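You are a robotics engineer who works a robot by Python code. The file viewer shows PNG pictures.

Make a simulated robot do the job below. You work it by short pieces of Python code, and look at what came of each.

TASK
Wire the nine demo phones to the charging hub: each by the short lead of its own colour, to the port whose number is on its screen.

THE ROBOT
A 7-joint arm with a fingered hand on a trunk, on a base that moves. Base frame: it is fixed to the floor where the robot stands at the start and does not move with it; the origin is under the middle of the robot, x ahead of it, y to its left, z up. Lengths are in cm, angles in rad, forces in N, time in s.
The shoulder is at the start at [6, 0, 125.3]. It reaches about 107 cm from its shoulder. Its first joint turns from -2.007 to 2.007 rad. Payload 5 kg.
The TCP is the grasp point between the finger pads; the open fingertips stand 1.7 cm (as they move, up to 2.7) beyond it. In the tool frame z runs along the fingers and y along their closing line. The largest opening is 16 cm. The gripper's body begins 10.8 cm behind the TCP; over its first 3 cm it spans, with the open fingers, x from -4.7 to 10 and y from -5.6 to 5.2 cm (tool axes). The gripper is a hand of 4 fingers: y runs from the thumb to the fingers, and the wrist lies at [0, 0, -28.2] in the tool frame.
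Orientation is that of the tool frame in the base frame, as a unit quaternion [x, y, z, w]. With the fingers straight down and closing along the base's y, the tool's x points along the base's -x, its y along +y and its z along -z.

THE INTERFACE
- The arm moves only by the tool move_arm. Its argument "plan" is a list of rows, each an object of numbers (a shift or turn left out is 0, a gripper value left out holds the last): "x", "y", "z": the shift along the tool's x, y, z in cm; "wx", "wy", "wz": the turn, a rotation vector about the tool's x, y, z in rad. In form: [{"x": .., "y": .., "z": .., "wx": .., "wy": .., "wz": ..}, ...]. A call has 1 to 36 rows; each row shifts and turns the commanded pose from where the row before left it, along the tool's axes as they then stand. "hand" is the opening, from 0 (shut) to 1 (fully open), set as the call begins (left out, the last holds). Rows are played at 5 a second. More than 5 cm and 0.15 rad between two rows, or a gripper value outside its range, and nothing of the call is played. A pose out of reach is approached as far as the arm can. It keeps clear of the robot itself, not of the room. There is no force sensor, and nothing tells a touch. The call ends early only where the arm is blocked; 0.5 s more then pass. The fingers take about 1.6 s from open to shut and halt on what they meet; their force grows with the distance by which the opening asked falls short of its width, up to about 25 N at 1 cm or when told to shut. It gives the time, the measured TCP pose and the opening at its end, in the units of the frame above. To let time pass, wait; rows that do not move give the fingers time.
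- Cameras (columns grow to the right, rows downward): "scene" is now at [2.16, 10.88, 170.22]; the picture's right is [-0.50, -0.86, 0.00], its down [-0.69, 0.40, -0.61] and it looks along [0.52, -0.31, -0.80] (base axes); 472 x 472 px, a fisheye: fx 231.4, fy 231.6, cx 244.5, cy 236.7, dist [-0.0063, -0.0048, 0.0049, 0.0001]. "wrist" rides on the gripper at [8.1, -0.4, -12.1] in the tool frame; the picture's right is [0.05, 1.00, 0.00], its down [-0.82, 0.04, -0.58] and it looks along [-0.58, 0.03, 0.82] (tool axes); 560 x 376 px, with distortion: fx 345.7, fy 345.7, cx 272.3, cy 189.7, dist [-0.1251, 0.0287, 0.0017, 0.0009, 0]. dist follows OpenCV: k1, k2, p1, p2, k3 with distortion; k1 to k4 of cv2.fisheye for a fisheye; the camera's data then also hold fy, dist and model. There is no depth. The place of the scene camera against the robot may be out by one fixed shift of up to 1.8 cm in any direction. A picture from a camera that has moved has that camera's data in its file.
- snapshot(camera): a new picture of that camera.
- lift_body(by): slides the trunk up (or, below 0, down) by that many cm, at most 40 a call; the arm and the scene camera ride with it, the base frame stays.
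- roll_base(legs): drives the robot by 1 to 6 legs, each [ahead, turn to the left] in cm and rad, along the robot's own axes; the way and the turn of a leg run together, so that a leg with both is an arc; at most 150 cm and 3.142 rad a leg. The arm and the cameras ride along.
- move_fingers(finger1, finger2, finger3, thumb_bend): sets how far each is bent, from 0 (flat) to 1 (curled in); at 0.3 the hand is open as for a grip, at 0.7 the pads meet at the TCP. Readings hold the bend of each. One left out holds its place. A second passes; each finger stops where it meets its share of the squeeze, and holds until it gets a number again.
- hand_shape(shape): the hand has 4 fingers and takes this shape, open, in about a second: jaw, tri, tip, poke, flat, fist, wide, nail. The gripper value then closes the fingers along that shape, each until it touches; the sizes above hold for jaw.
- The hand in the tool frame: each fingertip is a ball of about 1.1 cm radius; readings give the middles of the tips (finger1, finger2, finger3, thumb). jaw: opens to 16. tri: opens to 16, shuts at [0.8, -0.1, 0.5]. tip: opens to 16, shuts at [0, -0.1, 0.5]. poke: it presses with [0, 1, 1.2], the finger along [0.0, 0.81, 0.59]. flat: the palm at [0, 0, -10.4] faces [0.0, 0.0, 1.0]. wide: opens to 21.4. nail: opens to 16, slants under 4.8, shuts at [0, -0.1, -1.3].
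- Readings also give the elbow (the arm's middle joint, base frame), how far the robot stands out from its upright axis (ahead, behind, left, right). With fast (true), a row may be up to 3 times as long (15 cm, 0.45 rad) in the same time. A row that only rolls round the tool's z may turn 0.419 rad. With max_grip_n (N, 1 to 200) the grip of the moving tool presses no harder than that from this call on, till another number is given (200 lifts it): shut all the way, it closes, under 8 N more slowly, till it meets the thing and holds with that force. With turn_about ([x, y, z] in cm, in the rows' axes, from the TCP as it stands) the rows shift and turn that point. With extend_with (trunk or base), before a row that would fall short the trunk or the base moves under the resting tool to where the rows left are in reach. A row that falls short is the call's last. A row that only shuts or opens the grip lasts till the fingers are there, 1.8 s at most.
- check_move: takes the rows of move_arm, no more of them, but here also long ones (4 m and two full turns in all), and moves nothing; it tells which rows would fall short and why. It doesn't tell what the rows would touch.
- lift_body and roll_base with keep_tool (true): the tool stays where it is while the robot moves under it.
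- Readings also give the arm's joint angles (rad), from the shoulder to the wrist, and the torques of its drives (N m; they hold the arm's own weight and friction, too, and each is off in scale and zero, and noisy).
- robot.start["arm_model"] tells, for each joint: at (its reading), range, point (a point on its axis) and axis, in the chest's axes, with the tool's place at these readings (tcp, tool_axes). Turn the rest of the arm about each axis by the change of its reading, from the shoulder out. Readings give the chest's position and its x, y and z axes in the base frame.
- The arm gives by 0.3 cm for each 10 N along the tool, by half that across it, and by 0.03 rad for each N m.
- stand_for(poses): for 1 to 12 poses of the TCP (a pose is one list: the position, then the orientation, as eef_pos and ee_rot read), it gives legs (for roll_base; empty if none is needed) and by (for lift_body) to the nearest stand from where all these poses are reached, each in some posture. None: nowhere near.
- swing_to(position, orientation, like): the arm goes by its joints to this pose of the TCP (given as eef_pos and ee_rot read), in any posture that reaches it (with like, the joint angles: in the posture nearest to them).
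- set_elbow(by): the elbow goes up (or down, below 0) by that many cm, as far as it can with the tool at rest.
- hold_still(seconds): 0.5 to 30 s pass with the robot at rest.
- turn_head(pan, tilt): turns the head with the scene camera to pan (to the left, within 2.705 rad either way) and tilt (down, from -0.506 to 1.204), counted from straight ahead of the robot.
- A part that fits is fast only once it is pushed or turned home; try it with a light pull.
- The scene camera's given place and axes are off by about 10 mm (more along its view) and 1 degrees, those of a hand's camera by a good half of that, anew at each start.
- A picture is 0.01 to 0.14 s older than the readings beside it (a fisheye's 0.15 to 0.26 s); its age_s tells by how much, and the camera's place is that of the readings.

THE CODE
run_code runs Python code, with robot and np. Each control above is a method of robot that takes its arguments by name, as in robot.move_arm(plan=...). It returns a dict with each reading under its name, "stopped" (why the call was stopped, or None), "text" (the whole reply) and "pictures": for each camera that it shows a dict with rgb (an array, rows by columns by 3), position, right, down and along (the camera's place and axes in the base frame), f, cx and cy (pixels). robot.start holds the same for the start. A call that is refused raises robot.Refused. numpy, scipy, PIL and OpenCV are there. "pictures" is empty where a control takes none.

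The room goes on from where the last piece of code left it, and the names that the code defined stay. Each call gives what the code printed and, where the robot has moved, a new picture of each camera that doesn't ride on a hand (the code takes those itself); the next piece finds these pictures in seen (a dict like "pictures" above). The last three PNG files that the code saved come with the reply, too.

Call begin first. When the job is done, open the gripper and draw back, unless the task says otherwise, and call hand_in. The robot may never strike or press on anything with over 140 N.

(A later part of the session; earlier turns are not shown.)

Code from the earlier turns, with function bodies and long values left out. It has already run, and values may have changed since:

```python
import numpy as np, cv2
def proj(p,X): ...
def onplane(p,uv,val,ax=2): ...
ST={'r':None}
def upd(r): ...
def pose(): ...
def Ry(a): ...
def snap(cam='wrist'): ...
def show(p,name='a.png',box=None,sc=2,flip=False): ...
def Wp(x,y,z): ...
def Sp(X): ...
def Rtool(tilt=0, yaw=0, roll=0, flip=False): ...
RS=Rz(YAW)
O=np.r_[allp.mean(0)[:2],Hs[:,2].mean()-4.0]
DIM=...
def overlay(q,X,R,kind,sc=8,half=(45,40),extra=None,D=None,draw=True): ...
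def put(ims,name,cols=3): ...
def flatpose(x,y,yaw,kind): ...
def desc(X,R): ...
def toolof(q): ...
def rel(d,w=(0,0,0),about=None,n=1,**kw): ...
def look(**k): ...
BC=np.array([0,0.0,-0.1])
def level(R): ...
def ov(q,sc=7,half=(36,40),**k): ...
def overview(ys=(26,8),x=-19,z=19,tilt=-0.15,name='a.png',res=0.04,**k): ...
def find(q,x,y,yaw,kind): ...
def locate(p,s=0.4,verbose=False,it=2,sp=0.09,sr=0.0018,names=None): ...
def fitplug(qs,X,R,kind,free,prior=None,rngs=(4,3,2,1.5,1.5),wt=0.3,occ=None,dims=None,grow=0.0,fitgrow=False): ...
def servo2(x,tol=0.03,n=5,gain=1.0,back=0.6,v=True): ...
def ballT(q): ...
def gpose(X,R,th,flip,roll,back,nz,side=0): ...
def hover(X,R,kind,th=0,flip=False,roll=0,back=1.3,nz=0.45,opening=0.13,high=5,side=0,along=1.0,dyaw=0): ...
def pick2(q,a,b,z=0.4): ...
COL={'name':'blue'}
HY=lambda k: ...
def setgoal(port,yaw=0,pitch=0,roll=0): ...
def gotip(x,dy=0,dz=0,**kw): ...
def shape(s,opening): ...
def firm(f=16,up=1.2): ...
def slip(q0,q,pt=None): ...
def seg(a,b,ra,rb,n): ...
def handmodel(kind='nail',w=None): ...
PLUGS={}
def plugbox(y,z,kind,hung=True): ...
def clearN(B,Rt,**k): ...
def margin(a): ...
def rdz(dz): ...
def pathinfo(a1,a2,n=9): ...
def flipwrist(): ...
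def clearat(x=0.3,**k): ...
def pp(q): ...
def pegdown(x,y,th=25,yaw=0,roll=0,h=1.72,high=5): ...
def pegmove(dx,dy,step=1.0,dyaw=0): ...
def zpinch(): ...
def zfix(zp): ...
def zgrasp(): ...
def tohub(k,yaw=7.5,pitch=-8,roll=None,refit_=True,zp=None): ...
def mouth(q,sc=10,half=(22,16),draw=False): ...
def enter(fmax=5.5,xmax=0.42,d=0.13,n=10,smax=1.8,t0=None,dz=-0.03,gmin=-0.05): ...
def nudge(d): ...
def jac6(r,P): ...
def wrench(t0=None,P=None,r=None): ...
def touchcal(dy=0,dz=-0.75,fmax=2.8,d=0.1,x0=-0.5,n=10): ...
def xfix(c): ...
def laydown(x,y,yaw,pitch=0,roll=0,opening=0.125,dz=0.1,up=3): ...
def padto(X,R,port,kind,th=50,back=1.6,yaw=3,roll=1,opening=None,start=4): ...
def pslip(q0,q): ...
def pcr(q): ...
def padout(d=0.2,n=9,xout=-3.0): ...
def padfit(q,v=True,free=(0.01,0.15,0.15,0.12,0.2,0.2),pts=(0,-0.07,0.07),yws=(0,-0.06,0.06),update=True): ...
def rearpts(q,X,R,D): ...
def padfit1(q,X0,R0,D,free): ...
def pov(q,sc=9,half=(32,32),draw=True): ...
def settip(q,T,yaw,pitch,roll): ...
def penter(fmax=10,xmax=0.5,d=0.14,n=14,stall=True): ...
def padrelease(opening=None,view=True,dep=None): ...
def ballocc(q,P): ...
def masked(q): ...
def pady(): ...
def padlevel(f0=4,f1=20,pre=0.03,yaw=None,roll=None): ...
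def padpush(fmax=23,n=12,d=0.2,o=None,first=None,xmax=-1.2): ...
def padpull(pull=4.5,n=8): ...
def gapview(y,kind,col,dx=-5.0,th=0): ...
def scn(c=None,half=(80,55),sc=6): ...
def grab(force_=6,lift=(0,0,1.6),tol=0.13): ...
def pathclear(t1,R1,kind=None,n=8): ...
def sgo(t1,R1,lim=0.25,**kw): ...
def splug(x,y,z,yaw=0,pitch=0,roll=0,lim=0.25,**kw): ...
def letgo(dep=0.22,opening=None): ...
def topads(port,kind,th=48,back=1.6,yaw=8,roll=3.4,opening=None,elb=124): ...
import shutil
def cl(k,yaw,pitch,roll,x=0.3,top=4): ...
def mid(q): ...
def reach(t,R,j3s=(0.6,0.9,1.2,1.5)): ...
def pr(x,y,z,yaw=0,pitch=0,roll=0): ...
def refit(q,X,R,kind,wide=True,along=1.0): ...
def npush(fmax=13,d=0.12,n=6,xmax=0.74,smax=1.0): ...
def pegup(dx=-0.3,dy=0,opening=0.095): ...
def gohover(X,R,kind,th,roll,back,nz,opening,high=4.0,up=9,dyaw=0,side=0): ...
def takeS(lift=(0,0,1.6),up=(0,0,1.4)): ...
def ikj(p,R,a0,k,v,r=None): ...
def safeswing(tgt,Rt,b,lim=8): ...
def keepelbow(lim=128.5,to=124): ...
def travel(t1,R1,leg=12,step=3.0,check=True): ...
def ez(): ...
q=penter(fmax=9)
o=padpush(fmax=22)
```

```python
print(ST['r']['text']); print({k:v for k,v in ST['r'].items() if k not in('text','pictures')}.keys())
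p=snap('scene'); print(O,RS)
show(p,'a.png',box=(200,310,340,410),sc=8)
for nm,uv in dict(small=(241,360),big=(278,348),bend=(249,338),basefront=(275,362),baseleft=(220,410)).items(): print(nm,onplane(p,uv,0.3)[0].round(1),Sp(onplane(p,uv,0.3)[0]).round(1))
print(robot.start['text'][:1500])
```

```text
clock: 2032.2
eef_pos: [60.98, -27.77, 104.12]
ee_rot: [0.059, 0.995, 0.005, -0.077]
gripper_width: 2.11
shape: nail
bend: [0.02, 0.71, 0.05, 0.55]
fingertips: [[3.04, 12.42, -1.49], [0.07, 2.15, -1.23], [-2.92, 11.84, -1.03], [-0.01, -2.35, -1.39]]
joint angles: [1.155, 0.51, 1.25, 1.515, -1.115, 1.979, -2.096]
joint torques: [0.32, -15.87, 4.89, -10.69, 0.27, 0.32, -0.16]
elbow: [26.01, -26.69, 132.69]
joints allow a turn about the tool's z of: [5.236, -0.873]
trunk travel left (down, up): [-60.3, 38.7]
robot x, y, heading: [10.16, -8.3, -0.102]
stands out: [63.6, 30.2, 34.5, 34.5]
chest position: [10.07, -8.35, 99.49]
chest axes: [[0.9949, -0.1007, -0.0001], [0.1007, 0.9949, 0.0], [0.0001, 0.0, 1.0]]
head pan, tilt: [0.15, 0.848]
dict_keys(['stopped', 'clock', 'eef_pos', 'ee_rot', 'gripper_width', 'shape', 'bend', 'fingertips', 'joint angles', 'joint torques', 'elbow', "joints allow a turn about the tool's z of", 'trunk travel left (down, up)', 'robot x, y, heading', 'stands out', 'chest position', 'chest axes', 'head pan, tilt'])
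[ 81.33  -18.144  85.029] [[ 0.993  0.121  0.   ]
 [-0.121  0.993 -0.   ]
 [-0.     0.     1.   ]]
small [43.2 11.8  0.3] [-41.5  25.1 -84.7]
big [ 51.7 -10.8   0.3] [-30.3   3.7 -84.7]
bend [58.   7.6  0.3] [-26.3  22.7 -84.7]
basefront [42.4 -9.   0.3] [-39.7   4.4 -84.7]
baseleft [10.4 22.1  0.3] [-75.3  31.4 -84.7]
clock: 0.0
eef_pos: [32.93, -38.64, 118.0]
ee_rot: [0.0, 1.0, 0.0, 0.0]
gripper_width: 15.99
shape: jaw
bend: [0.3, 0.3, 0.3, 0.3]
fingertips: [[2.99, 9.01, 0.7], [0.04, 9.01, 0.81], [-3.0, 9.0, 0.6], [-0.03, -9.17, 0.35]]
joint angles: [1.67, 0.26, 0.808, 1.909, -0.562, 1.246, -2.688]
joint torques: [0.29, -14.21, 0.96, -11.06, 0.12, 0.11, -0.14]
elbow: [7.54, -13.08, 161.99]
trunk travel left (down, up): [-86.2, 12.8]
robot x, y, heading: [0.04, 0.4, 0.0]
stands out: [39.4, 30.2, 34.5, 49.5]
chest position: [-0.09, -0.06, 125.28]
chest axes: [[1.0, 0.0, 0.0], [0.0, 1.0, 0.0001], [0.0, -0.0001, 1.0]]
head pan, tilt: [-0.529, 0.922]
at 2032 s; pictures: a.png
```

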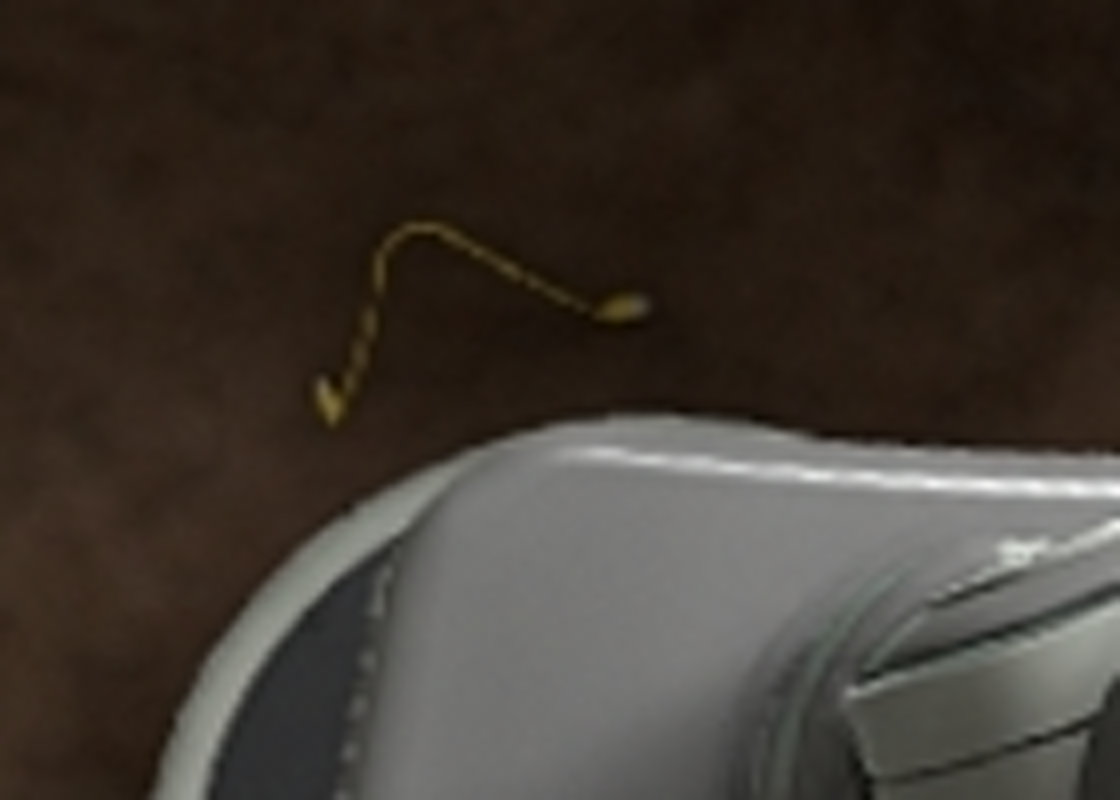

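```python
open('/workdir/runs/start0/lib17.py','w').write('''
# saved helpers (context 4): reach, pr, cl, mid, npush, pegup, gohover, takeS, ikj, safeswing, ez, keepelbow, travel, refit(pitch-aware), PY, PZ
''')
BASE0=list(ST['r']['robot x, y, heading'])
travel(Wp(-19,-15,22),Rtool(np.radians(12),0,0)); keepelbow(126)
o=[]
for pan in (2.6,-2.6):
    upd(robot.turn_head(pan=pan,tilt=0.95)); upd(robot.hold_still(seconds=0.5)); p=snap('scene'); im=cv2.resize(p['rgb'],None,fx=2,fy=2,interpolation=cv2.INTER_CUBIC)
    for cx,col in((0,(0,255,0)),(-22,(255,0,0))):
        a=np.linspace(0,2*np.pi,60); c=np.array([10.16+cx,-8.3-cx*0.1]); P=np.c_[c[0]+35*np.cos(a),c[1]+35*np.sin(a),0*a]
        for u in proj(p,P): cv2.circle(im,tuple(int(v*2) for v in u),2,col,-1)
    o.append(im)
put(o,'a.png'); upd(robot.turn_head(pan=0.15,tilt=0.85))
```

```text
at 2046 s; pictures: scene, a.png
```

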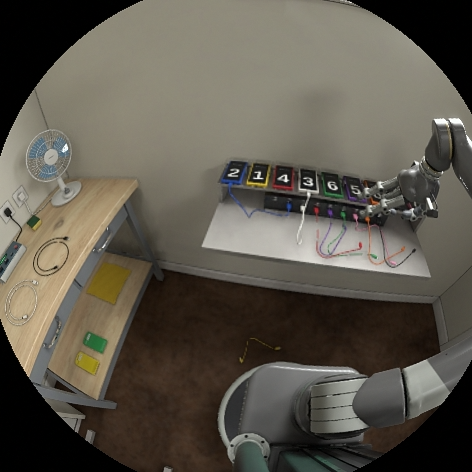

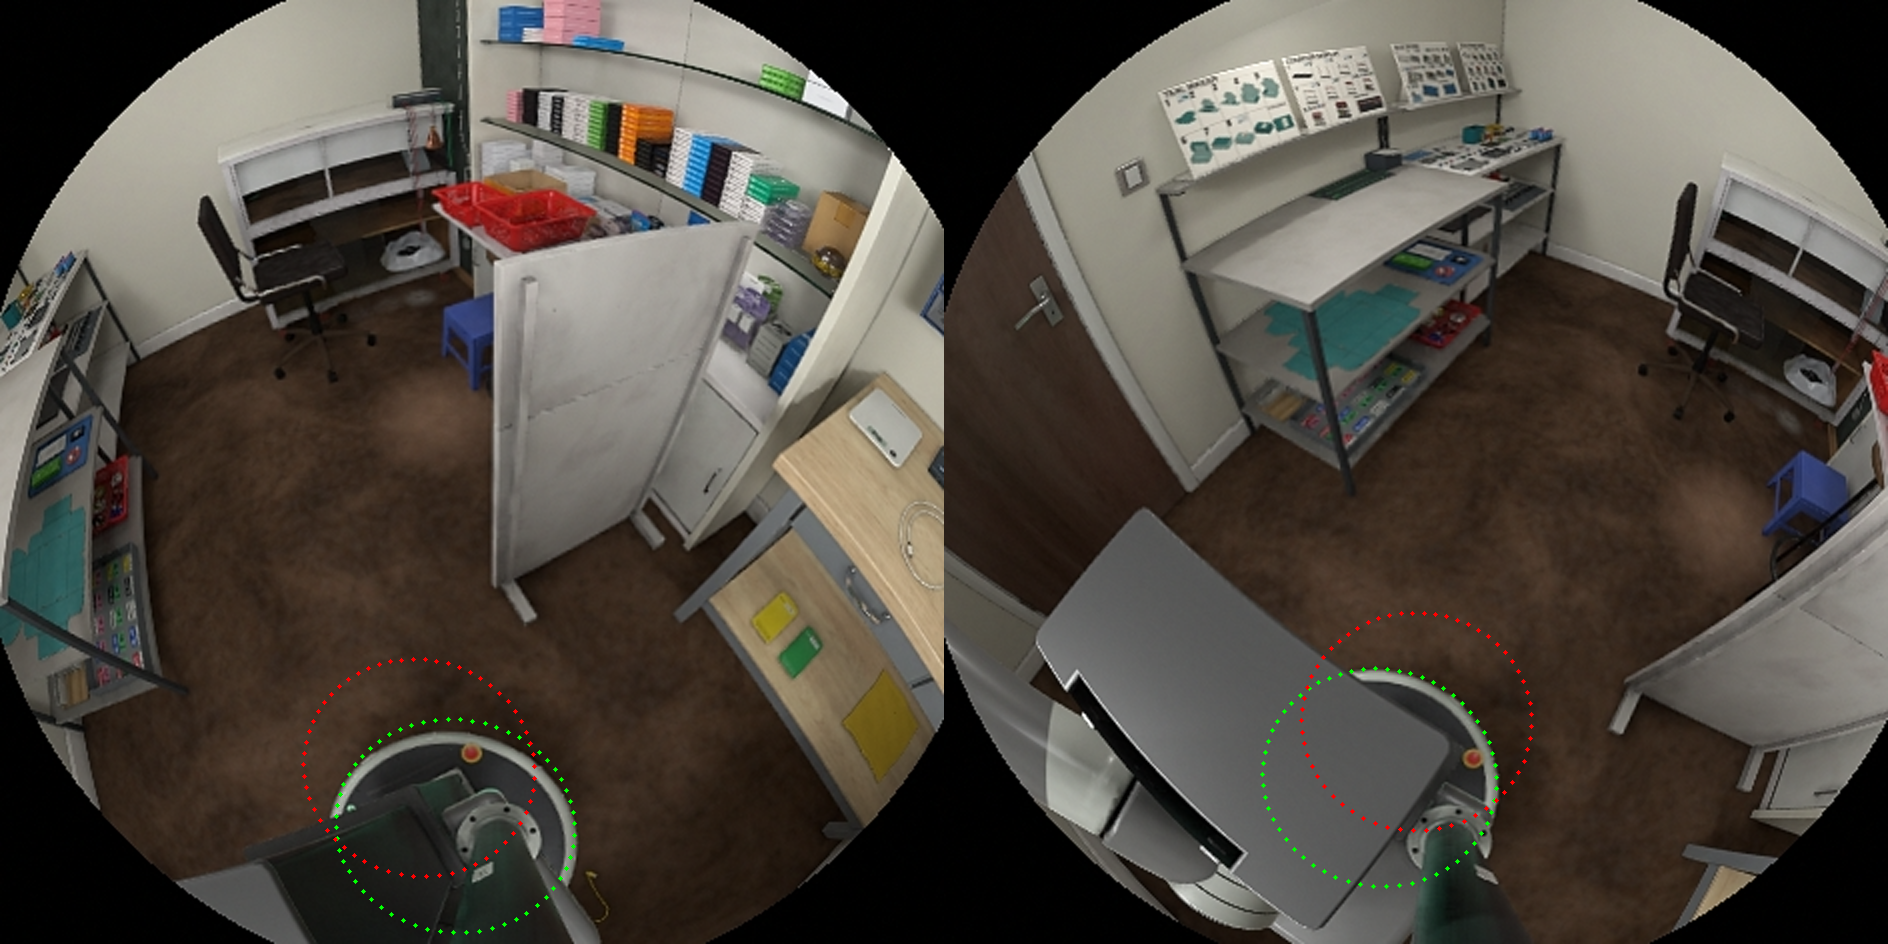

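```python
upd(robot.roll_base(legs=[[-22.0,0.0]])); print(ST['r']['stopped'],ST['r']['robot x, y, heading'],Sp(pose()[0]),ST['r']['elbow'])
q=look(s=1.0,verbose=True); print(q['nlm'],Sp(toolof(q)[0])-Sp(pose()[0]))
upd(robot.lift_body(by=-35.0)); print(Sp(pose()[0]),ST['r']['elbow'],ST['r']['chest position'],ST['r']['joint angles'])
Rt=Rtool(np.radians(5),0,0)
for P,yw in(((-40,5,-35),0),((-40,5,-55),0),((-38,5,-68),-20),((-32,5,-76),-80),((-31,5,-84.5),-80)):
    print(P,reach(Wp(*P),Rtool(np.radians(10),np.radians(yw),0)))
```

```text
None [-12.3, -6.23, -0.103] [-41.354 -15.717  21.821] [-2.79, -38.75, 121.37]
loc 1251 15 N2:0.1 D3:0.2 N3:0.0 D4:0.1 N4:0.1 P4:0.2 D5:0.1 N5:0.1 P5:0.1 D6:0.0 N6:0.0 P6:0.1 D7:0.0 N7:0.0 N8:0.1 d [-0.077 -0.026 -0.025] sd [0.042 0.048 0.052]
15 [0.064 0.042 0.056]
[-41.273 -15.636 -13.179] [-2.82, -38.96, 86.17] [-12.01, -6.26, 64.29] [1.473, 1.016, 2.023, 1.733, -1.726, 2.065, -1.778]
(-40, 5, -35) (0.46, array([ 0.46,  0.24,  0.6 ,  2.11, -0.46,  0.78, -1.46]))
(-40, 5, -55) (0.41, array([ 0.91,  1.23,  1.2 ,  2.15, -1.99,  1.2 , -0.63]))
(-38, 5, -68) (0.6, array([ 0.68,  1.35,  0.9 ,  1.96, -2.12,  1.04, -0.11]))
(-32, 5, -76) (1.06, array([ 0.3 ,  1.41,  0.6 ,  1.5 , -1.61,  0.9 ,  0.67]))
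(-31, 5, -84.5) (1.08, array([ 0.27,  1.62,  0.6 ,  1.27, -1.67,  0.89,  0.62]))
at 2053 s; pictures: scene
```

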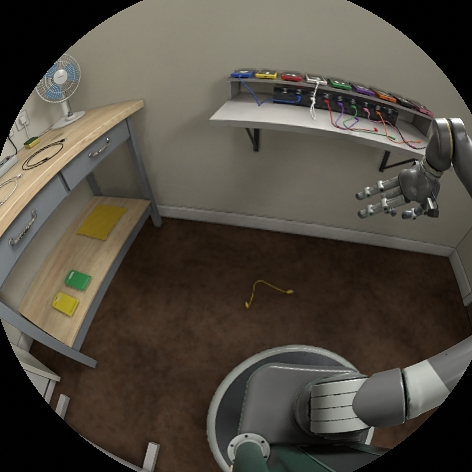

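```python
upd(robot.lift_body(by=-12.0))
travel(Wp(-40,0,-45),Rtool(np.radians(8),np.radians(-10),0)); print(ST['r']['joint angles'],ST['r']['elbow'])
travel(Wp(-38,8,-67),Rtool(np.radians(0),np.radians(-20),0)); print(ST['r']['joint angles'],ST['r']['elbow'])
q1=snap(); show(q1,'a.png',flip=True); print(q1.keys())
```

```text
[1.127, 1.241, 1.778, 2.061, -1.902, 1.857, -0.993] [9.93, -39.71, 65.73]
goto err [-0.04  0.41 -0.31] 0.008
[0.833, 1.553, 1.412, 1.923, -2.126, 1.696, -0.62] [19.91, -35.66, 51.84]
dict_keys(['position', 'right', 'down', 'along', 'f', 'cx', 'cy', 'fy', 'dist', 'model', 'age_s', 'rgb', 'tcp', 'Rt', 'id', 'r'])
at 2060 s; pictures: scene, a.png
```

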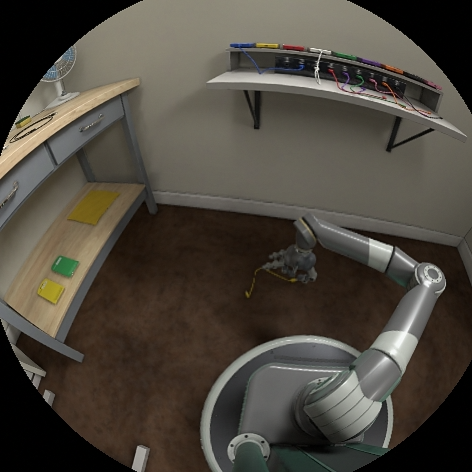

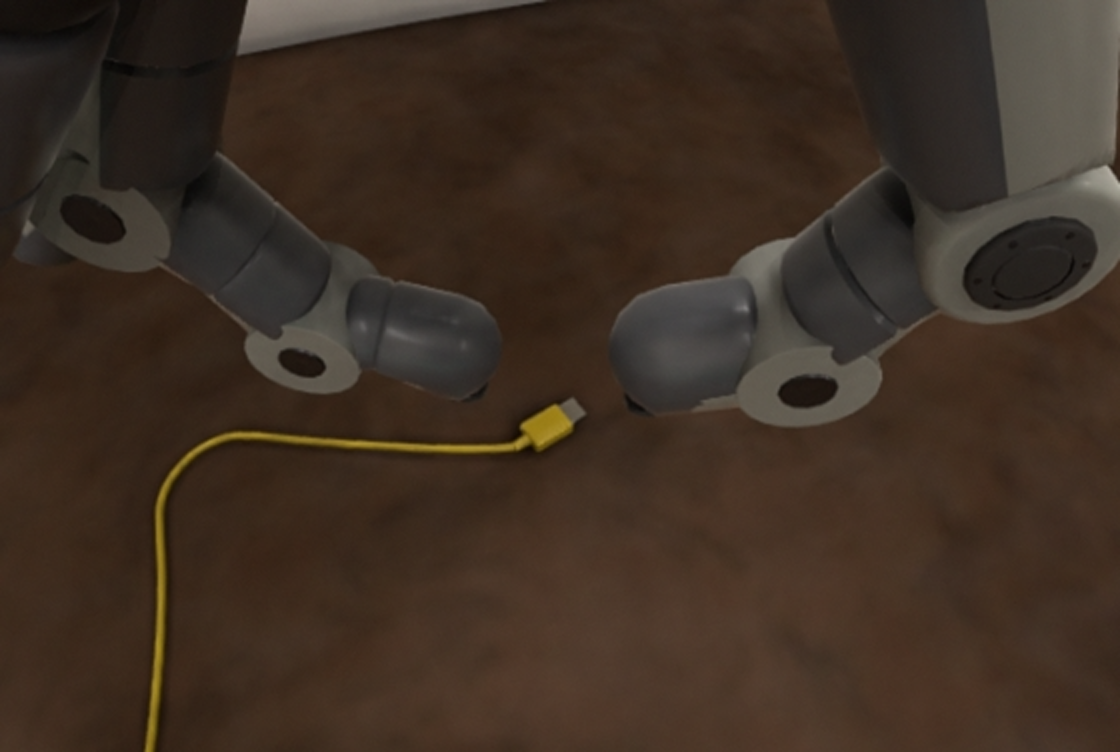

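```python
OZ=O[2]; look_shelf=look
def look_floor(**k):
    q=locate(snap(),names=[]); ST['q']=q; return q
qa=look_floor(); print(qa['nlm'],np.abs(qa['position']-q1['position']).max())
look=look_floor; O[2]=0.0; COL['name']='yellow'; shape('nail',0.115)
x,y,yw=pick2(qa,(527,437),(565,416),0.4); print(x,y,yw)
X,R=flatpose(x,y,np.radians(yw),'B'); ST['G']=dict(kind='B'); B,Rt=gpose(X,R,14,False,1.2,1.65,0.52)
travel(B+[0,0,8]-R[:,0]*1,Rtool(np.radians(-5),np.radians(yw),0),check=False); qb=look()
travel(B+[0,0,4],Rtool(np.radians(22),np.radians(yw),np.radians(1.2)),check=False); qc=look(); print(ST['r']['joint angles'])
for k in (qa,qb,qc):
    Xk,Rk=find(k,x,y,yw,'B')
Xf,Rf,D,e=fitplug([qb,qc],Xk,level(Rk),'B',[1,1,0.5,0.05,0.05,.5],occ=ballocc,rngs=(6,4,3,2,1.5)); print('joint',desc(Xf,Rf),e)
put([overlay(k,Xf,Rf,'B',6,(45,40)) for k in (qb,qc)],'a.png'); show(qc,'b.png',flip=True)
```

```text
0 0.20485708441135886
-28.691387332897918 5.419710242156254 -74.64802451109635
[0.483, 1.693, 1.173, 1.511, -2.494, 1.749, 0.363]
found pos [-28.701   5.436   0.401] yaw -70.0 pitch(down+) 2.6 roll 0.3 4.4
found pos [-28.627   5.421   0.425] yaw -72.2 pitch(down+) 0.4 roll 0.1 4.49
found pos [-28.438   5.229   0.42 ] yaw -72.1 pitch(down+) -1.0 roll -0.0 4.53
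joint pos [-28.658   5.585   0.771] yaw -74.9 pitch(down+) 1.1 roll -1.0 0.28470675677108254
at 2065 s; pictures: scene, a.png, b.png
```

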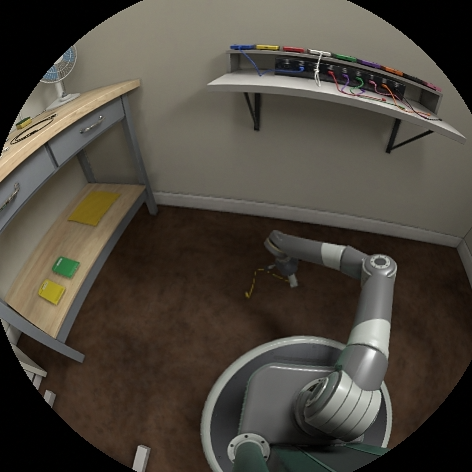

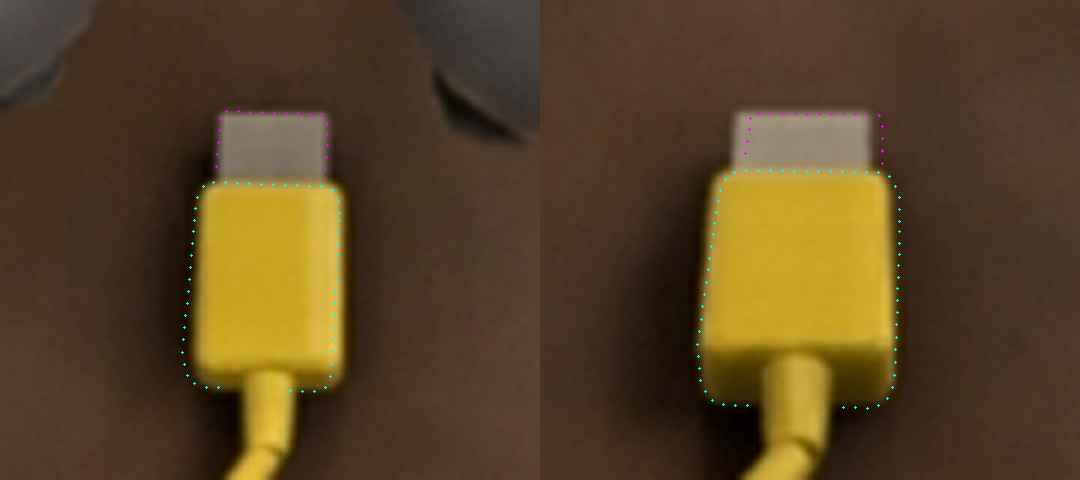

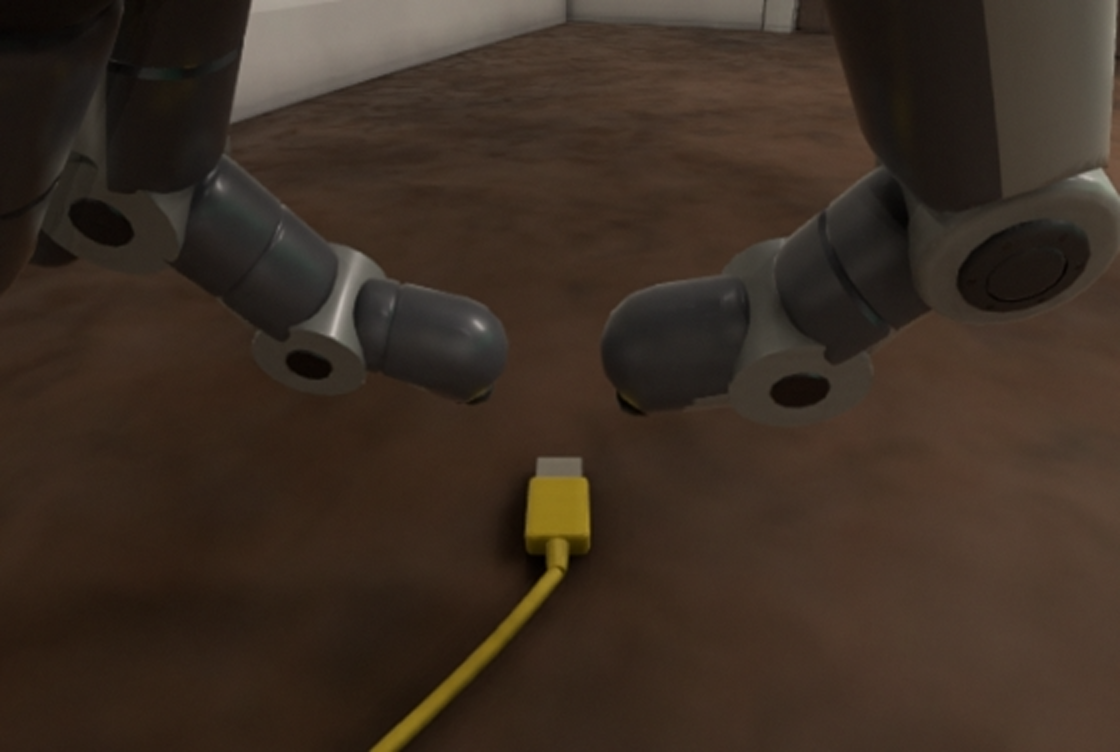

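```python
import inspect
import re,glob
src={}
for i in range(0,17):
    try: t=open(f'/workdir/runs/start0/lib{i}.py').read()
    except Exception as e: print(i,e); continue
    parts=re.split(r'\n(?=\S)',t)
    for p in parts:
        m=re.match(r'def (\w+)\(',p)
        if m: src[m.group(1)]=p
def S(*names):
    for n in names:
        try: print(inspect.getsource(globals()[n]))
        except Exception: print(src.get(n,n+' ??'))
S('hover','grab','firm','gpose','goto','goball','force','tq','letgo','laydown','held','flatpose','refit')
q=look(); show(q,'a.png',flip=True)
```

```text
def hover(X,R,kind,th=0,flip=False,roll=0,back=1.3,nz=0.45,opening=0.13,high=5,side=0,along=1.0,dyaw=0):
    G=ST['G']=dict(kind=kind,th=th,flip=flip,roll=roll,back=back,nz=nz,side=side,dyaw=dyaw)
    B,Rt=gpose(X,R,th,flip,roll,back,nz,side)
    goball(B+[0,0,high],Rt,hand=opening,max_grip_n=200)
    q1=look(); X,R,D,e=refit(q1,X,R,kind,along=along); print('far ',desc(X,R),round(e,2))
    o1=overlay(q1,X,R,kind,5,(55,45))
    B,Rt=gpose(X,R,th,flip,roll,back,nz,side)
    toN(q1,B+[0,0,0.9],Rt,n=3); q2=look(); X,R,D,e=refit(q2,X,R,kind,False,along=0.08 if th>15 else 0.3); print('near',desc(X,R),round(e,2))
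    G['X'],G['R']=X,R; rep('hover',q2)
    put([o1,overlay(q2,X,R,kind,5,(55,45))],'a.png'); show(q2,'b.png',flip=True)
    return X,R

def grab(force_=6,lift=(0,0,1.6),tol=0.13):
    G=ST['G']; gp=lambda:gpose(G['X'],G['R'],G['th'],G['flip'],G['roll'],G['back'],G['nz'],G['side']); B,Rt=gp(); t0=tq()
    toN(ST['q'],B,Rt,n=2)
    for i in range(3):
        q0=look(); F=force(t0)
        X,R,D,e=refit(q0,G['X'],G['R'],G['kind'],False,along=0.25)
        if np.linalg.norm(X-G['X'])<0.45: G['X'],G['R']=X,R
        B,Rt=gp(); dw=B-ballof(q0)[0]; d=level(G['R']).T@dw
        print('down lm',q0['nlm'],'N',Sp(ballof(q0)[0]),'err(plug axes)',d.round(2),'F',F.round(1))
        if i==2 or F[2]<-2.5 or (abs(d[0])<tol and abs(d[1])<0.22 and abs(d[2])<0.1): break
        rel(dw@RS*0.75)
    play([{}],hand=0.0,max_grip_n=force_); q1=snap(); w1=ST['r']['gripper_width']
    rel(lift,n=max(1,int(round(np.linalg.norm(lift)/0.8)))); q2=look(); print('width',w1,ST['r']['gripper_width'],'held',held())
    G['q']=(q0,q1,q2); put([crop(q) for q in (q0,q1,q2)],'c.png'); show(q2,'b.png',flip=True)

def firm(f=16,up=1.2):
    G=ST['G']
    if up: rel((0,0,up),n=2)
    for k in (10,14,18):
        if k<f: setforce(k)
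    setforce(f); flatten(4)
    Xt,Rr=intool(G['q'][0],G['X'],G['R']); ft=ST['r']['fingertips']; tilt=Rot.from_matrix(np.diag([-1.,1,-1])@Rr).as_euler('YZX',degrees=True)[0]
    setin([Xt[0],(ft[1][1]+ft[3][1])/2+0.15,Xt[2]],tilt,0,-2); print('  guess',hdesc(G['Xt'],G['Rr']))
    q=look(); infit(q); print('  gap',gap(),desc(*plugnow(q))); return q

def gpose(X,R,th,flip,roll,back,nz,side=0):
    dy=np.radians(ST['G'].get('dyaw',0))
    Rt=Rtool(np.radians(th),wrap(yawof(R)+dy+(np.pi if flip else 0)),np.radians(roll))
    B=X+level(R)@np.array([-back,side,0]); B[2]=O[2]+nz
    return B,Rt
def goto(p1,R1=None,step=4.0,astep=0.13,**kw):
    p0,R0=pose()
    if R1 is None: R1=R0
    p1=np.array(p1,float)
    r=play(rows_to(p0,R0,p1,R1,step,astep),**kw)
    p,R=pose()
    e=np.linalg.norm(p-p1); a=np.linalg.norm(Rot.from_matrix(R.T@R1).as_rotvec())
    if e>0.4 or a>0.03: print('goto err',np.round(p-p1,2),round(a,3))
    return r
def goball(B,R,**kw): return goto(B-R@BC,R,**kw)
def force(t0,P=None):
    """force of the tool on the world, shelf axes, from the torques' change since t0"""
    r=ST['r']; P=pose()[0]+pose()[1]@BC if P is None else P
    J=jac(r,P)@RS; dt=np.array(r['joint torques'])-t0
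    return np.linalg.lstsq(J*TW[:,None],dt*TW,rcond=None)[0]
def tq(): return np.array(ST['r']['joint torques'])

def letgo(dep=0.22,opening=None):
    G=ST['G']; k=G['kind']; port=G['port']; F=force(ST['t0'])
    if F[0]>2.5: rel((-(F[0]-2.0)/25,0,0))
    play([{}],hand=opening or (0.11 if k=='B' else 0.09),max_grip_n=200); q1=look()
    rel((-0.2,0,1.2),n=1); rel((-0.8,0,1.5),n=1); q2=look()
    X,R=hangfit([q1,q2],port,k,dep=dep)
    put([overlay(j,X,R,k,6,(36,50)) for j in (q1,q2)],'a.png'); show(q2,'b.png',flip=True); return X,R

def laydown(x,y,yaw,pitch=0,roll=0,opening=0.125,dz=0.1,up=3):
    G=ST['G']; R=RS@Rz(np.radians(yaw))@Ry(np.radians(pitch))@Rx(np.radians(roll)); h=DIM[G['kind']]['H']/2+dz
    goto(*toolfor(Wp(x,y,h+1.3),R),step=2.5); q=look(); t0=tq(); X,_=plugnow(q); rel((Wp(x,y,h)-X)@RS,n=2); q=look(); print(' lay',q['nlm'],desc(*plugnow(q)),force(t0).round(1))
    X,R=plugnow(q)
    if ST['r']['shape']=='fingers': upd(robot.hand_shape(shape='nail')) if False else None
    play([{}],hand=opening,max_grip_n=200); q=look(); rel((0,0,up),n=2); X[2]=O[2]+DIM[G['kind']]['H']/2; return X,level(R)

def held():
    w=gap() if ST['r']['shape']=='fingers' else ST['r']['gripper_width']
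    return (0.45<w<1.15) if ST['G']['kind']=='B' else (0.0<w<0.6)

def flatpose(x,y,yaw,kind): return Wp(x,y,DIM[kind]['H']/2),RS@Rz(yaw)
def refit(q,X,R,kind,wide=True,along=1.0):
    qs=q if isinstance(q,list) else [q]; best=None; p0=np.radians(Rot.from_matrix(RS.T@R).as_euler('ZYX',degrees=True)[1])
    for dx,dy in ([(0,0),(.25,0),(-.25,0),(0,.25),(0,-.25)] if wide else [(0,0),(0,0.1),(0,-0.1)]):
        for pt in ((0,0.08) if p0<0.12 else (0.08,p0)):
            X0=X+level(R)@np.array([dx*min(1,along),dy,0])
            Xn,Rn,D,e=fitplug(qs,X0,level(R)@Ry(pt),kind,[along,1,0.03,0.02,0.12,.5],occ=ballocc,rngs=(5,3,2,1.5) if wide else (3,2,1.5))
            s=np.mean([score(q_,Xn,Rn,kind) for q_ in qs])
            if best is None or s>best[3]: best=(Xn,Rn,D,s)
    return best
at 2065 s; pictures: a.png
```

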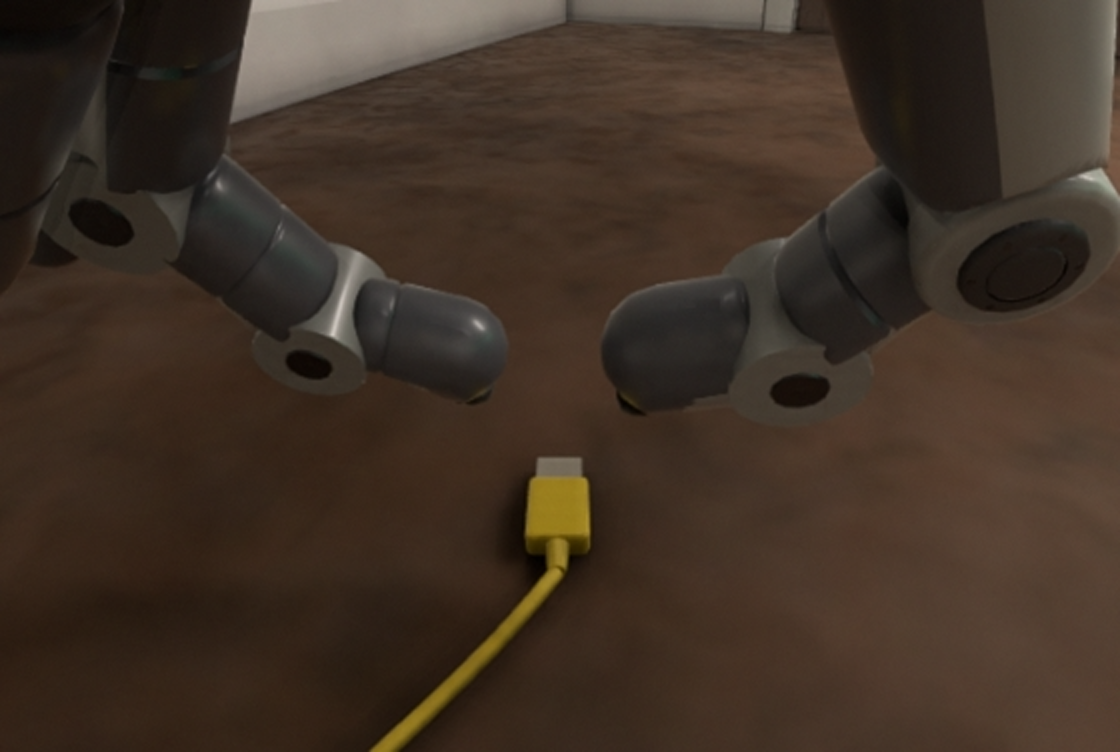

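```python
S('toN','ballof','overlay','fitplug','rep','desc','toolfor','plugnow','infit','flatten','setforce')
print(BC,DIM)
Xk,Rk=hover(Xk,Rk,'B',th=14,roll=1.2,back=1.65,nz=0.6,opening=0.115,high=3.5)
```

```text
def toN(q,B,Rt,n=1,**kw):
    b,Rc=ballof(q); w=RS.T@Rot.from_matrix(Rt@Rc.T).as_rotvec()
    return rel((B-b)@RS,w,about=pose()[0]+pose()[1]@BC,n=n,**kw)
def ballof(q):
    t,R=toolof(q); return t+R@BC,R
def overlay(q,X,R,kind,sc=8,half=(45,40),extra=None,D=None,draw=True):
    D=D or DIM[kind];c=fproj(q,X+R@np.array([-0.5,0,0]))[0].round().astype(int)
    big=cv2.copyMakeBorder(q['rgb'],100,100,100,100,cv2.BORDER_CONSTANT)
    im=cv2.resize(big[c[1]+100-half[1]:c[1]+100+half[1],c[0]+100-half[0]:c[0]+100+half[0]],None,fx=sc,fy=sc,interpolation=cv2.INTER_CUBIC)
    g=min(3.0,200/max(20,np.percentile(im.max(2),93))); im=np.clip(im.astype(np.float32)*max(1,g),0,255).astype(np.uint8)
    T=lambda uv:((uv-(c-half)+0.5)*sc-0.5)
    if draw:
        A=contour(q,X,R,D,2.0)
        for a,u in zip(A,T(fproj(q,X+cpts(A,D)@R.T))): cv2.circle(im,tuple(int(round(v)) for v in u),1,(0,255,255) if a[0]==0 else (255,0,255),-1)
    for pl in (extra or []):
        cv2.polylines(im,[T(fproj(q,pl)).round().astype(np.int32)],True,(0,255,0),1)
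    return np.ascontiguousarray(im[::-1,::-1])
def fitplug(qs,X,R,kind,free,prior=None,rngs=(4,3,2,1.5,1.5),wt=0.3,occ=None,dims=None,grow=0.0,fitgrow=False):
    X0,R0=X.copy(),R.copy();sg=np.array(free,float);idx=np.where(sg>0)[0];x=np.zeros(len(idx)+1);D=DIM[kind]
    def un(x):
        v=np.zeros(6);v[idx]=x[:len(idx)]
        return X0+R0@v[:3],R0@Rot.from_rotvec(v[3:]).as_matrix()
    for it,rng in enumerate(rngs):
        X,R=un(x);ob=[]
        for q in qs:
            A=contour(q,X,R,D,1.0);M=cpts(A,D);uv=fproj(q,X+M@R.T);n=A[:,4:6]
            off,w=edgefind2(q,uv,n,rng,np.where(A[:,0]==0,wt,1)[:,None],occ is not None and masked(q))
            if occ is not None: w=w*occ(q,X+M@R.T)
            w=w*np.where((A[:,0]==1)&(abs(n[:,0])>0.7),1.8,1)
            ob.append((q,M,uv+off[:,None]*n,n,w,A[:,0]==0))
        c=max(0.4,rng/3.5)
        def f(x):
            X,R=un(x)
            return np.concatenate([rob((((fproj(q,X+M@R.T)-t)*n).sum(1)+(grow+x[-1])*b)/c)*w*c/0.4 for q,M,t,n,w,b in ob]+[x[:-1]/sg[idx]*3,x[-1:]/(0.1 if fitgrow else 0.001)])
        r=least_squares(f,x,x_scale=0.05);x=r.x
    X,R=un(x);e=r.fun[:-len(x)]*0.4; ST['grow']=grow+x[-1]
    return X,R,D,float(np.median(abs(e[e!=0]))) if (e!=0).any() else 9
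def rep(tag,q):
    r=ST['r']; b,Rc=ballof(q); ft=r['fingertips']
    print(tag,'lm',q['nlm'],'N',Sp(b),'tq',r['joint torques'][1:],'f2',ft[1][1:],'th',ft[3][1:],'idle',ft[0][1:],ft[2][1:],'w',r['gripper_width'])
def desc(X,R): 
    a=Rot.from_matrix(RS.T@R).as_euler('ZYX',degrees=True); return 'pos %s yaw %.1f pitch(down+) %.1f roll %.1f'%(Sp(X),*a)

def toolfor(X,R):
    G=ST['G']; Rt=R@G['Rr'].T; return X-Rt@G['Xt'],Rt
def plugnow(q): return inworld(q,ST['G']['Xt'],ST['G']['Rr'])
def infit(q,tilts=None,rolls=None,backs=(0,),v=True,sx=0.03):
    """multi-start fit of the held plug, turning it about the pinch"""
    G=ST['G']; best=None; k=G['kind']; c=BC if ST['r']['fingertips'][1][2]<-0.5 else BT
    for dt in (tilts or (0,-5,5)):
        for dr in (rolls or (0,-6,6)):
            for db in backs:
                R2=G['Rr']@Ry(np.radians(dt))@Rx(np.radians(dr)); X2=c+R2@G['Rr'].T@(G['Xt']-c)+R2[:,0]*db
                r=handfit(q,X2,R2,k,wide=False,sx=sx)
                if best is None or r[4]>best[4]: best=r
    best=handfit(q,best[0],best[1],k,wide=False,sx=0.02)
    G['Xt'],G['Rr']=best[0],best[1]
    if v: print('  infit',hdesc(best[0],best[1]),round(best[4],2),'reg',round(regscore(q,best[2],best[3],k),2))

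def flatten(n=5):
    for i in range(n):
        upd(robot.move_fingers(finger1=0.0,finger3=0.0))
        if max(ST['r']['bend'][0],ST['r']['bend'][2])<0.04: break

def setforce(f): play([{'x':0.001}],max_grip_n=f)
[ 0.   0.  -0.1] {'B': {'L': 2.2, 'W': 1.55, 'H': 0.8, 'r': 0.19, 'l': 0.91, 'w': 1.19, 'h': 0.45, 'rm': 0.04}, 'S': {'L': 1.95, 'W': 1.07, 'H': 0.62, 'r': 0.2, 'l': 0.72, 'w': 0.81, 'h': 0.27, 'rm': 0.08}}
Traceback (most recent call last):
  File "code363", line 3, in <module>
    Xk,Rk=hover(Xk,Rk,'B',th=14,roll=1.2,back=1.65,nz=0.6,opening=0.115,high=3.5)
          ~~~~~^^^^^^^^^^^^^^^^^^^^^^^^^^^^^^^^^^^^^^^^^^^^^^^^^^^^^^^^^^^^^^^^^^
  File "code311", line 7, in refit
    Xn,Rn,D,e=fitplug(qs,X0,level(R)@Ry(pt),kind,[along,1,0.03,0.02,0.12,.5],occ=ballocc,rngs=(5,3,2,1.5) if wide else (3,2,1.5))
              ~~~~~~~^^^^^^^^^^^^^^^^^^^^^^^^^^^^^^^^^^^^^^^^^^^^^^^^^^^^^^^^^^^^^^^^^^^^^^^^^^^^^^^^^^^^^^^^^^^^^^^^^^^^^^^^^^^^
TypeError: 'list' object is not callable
at 2065 s; pictures: scene
```

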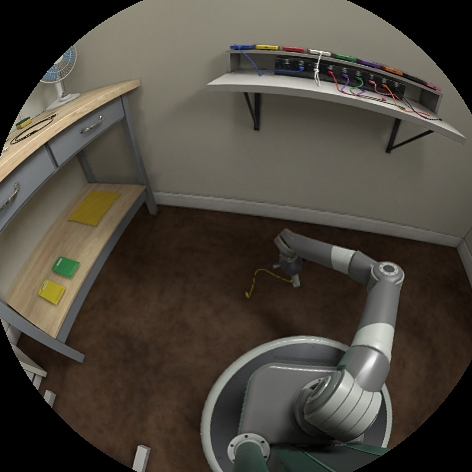

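```python
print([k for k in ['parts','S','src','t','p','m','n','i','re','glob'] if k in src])
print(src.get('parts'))
exec(src['parts'],globals())
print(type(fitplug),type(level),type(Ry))
```

```text
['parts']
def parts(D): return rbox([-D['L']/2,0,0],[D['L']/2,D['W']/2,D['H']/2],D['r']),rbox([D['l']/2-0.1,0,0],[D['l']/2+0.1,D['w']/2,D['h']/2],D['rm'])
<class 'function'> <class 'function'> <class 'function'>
at 2065 s; pictures: none, as the robot has not moved
```

```python
Xk,Rk=hover(Xk,Rk,'B',th=14,roll=1.2,back=1.65,nz=0.6,opening=0.115,high=3.5)
```

```text
far  pos [-28.53    5.309   0.437] yaw -72.3 pitch(down+) -0.6 roll -0.5 4.95
near pos [-28.483   5.401   0.465] yaw -72.5 pitch(down+) -0.6 roll -0.7 4.95
hover lm 0 N [-29.114   6.977   1.582] tq [-25.53, 11.2, 1.46, -0.43, -0.01, -0.08] f2 [1.98, -1.07] th [-2.19, -1.39] idle [12.62, -1.47] [12.47, -1.46] w 1.79
at 2067 s; pictures: scene, a.png, b.png
```

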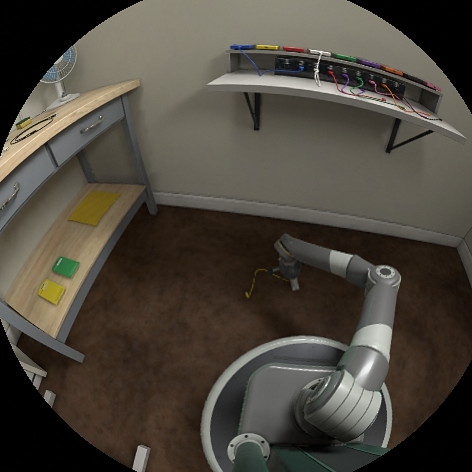

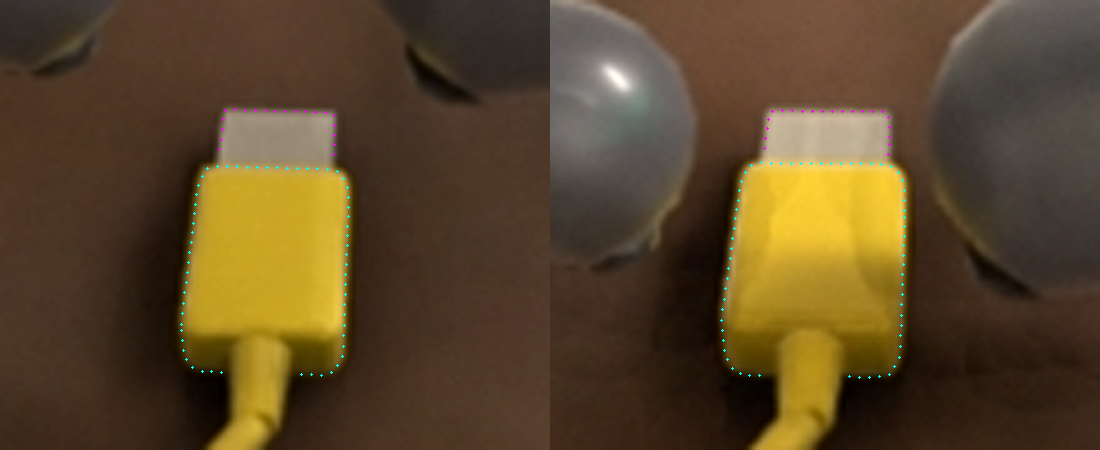

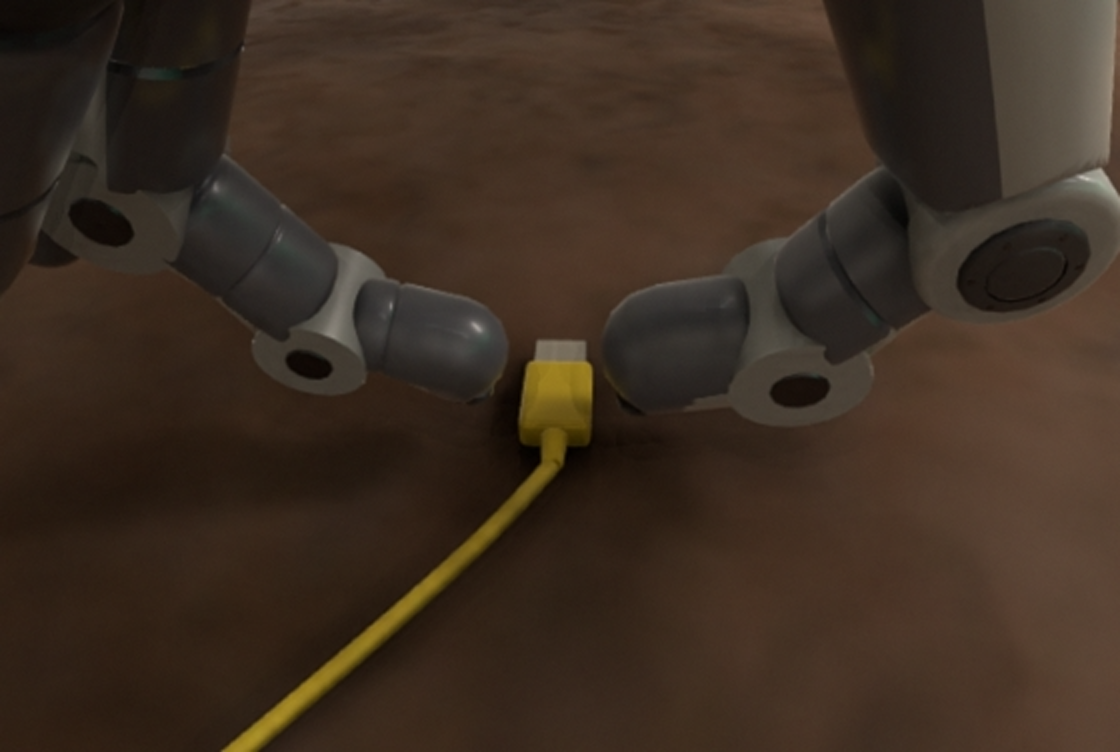

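```python
q=ST['q']
for k in range(2):
    X_,R_,D_,e_=fitplug([q],Xk,Rk,'B',[1,1,1.0,0.005,0.005,.5],occ=ballocc,rngs=(2,1.5,1.5))
    print(desc(X_,R_),e_)
    q=look()
ST['G']['nz']=0.55
grab(6)
```

```text
pos [-28.534   5.531   0.583] yaw -72.3 pitch(down+) -0.5 roll -0.7 0.1455281309957126
pos [-28.532   5.526   0.579] yaw -72.3 pitch(down+) -0.5 roll -0.7 0.15315410469884633
down lm 0 N [-28.926   6.762   0.574] err(plug axes) [-0.24 -0.02 -0.02] F [ 0.2  0.4 -1.7]
down lm 0 N [-28.975   6.941   0.567] err(plug axes) [ 0.15 -0.01 -0.02] F [-0.3 -0.2 -0.1]
down lm 0 N [-29.017   6.776   0.438] err(plug axes) [-0.14 -0.02  0.11] F [-0.2  0.3 -0.4]
width 0.71 0.66 held True
at 2071 s; pictures: scene, c.png, b.png
```

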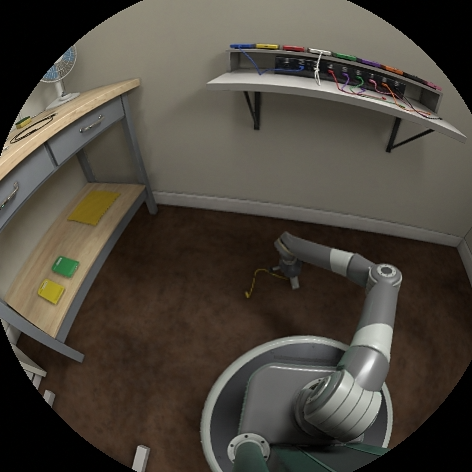

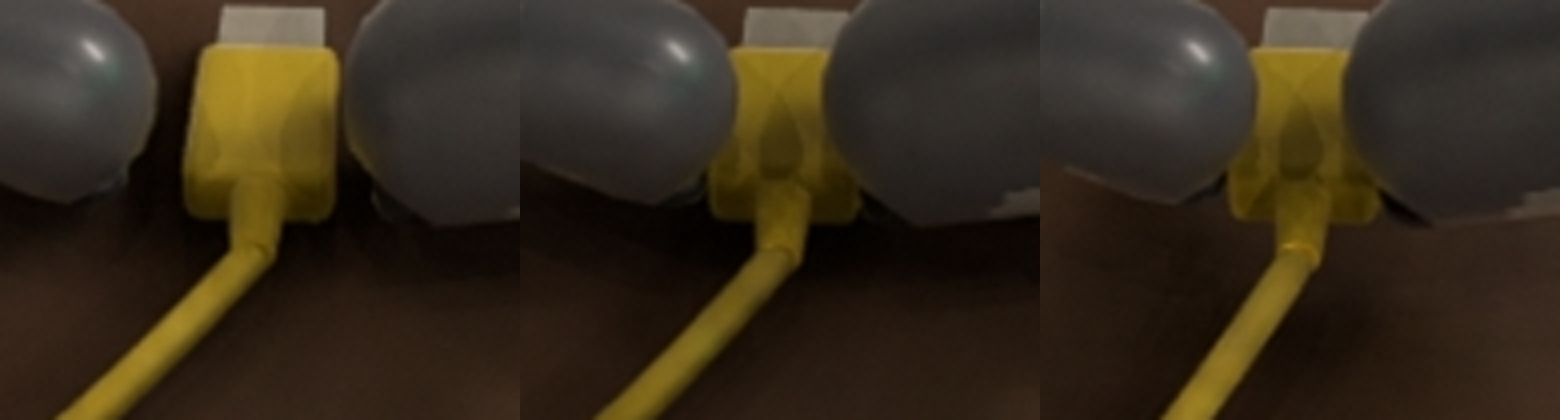

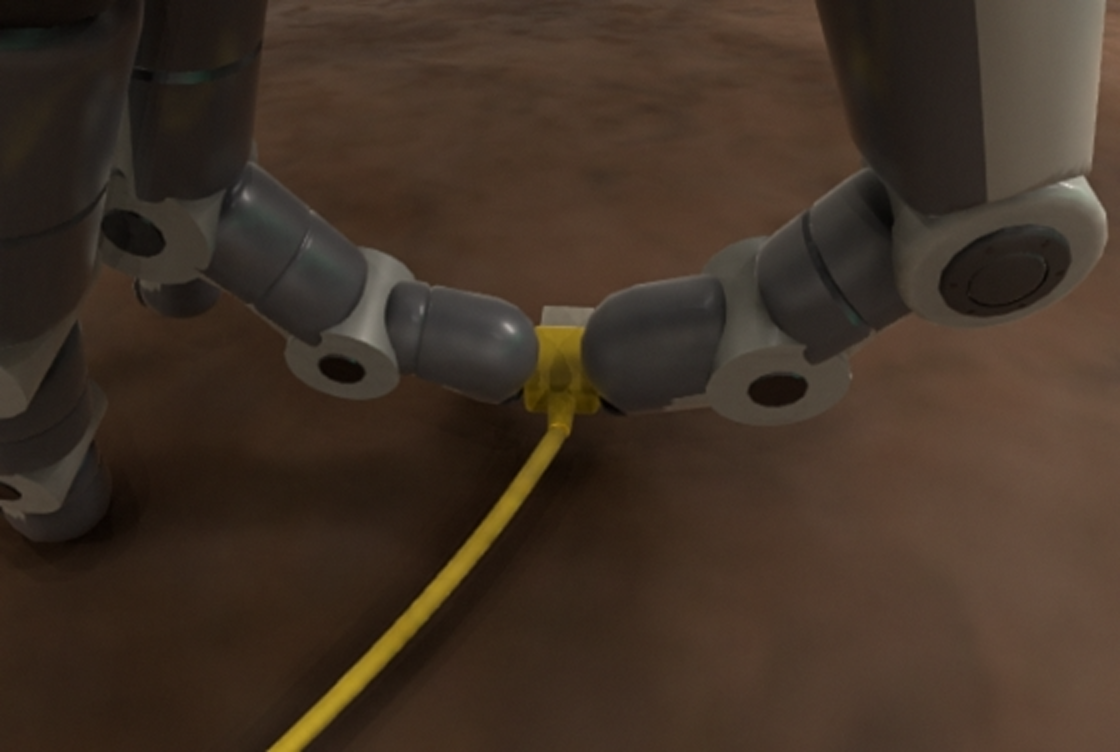

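```python
rel((0,0,1.4),n=2); q=firm(18,up=0)
put([ov(q,sc=9,half=(30,32)),ov(q,sc=9,half=(30,32),draw=False)],'a.png'); show(q,'b.png',flip=True)
r=ST['r']; print({k:r[k] for k in r if k not in('pictures','text')})
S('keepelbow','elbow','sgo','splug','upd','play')
```

```text
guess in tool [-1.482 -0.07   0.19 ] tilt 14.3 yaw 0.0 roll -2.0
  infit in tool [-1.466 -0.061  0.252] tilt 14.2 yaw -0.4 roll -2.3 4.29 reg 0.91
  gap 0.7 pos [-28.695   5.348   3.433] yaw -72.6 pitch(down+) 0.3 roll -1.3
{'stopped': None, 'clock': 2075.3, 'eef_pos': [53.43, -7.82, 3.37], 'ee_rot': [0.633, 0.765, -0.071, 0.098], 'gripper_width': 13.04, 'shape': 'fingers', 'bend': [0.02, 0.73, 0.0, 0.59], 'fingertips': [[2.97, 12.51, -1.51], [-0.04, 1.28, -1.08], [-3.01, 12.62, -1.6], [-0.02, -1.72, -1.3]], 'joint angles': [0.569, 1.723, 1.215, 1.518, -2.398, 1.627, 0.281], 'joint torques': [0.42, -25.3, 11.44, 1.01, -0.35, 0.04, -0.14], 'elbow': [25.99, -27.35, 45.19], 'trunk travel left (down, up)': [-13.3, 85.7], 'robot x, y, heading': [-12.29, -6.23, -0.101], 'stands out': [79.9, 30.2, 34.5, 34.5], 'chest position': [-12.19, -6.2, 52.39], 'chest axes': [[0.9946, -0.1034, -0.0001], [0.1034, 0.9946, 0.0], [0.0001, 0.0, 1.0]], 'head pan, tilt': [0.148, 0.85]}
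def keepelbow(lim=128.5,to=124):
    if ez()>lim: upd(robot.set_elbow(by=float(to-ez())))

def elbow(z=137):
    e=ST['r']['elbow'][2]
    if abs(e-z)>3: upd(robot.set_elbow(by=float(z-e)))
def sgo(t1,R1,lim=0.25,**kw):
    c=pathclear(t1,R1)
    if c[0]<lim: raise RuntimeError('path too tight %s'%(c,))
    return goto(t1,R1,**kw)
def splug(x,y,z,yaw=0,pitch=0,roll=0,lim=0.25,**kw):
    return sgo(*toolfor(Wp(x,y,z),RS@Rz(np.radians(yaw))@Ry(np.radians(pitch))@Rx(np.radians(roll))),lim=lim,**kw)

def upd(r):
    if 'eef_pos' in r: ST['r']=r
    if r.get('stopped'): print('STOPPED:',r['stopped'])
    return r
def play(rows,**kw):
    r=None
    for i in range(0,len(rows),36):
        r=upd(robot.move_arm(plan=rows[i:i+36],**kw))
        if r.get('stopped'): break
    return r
at 2075 s; pictures: scene, a.png, b.png
```

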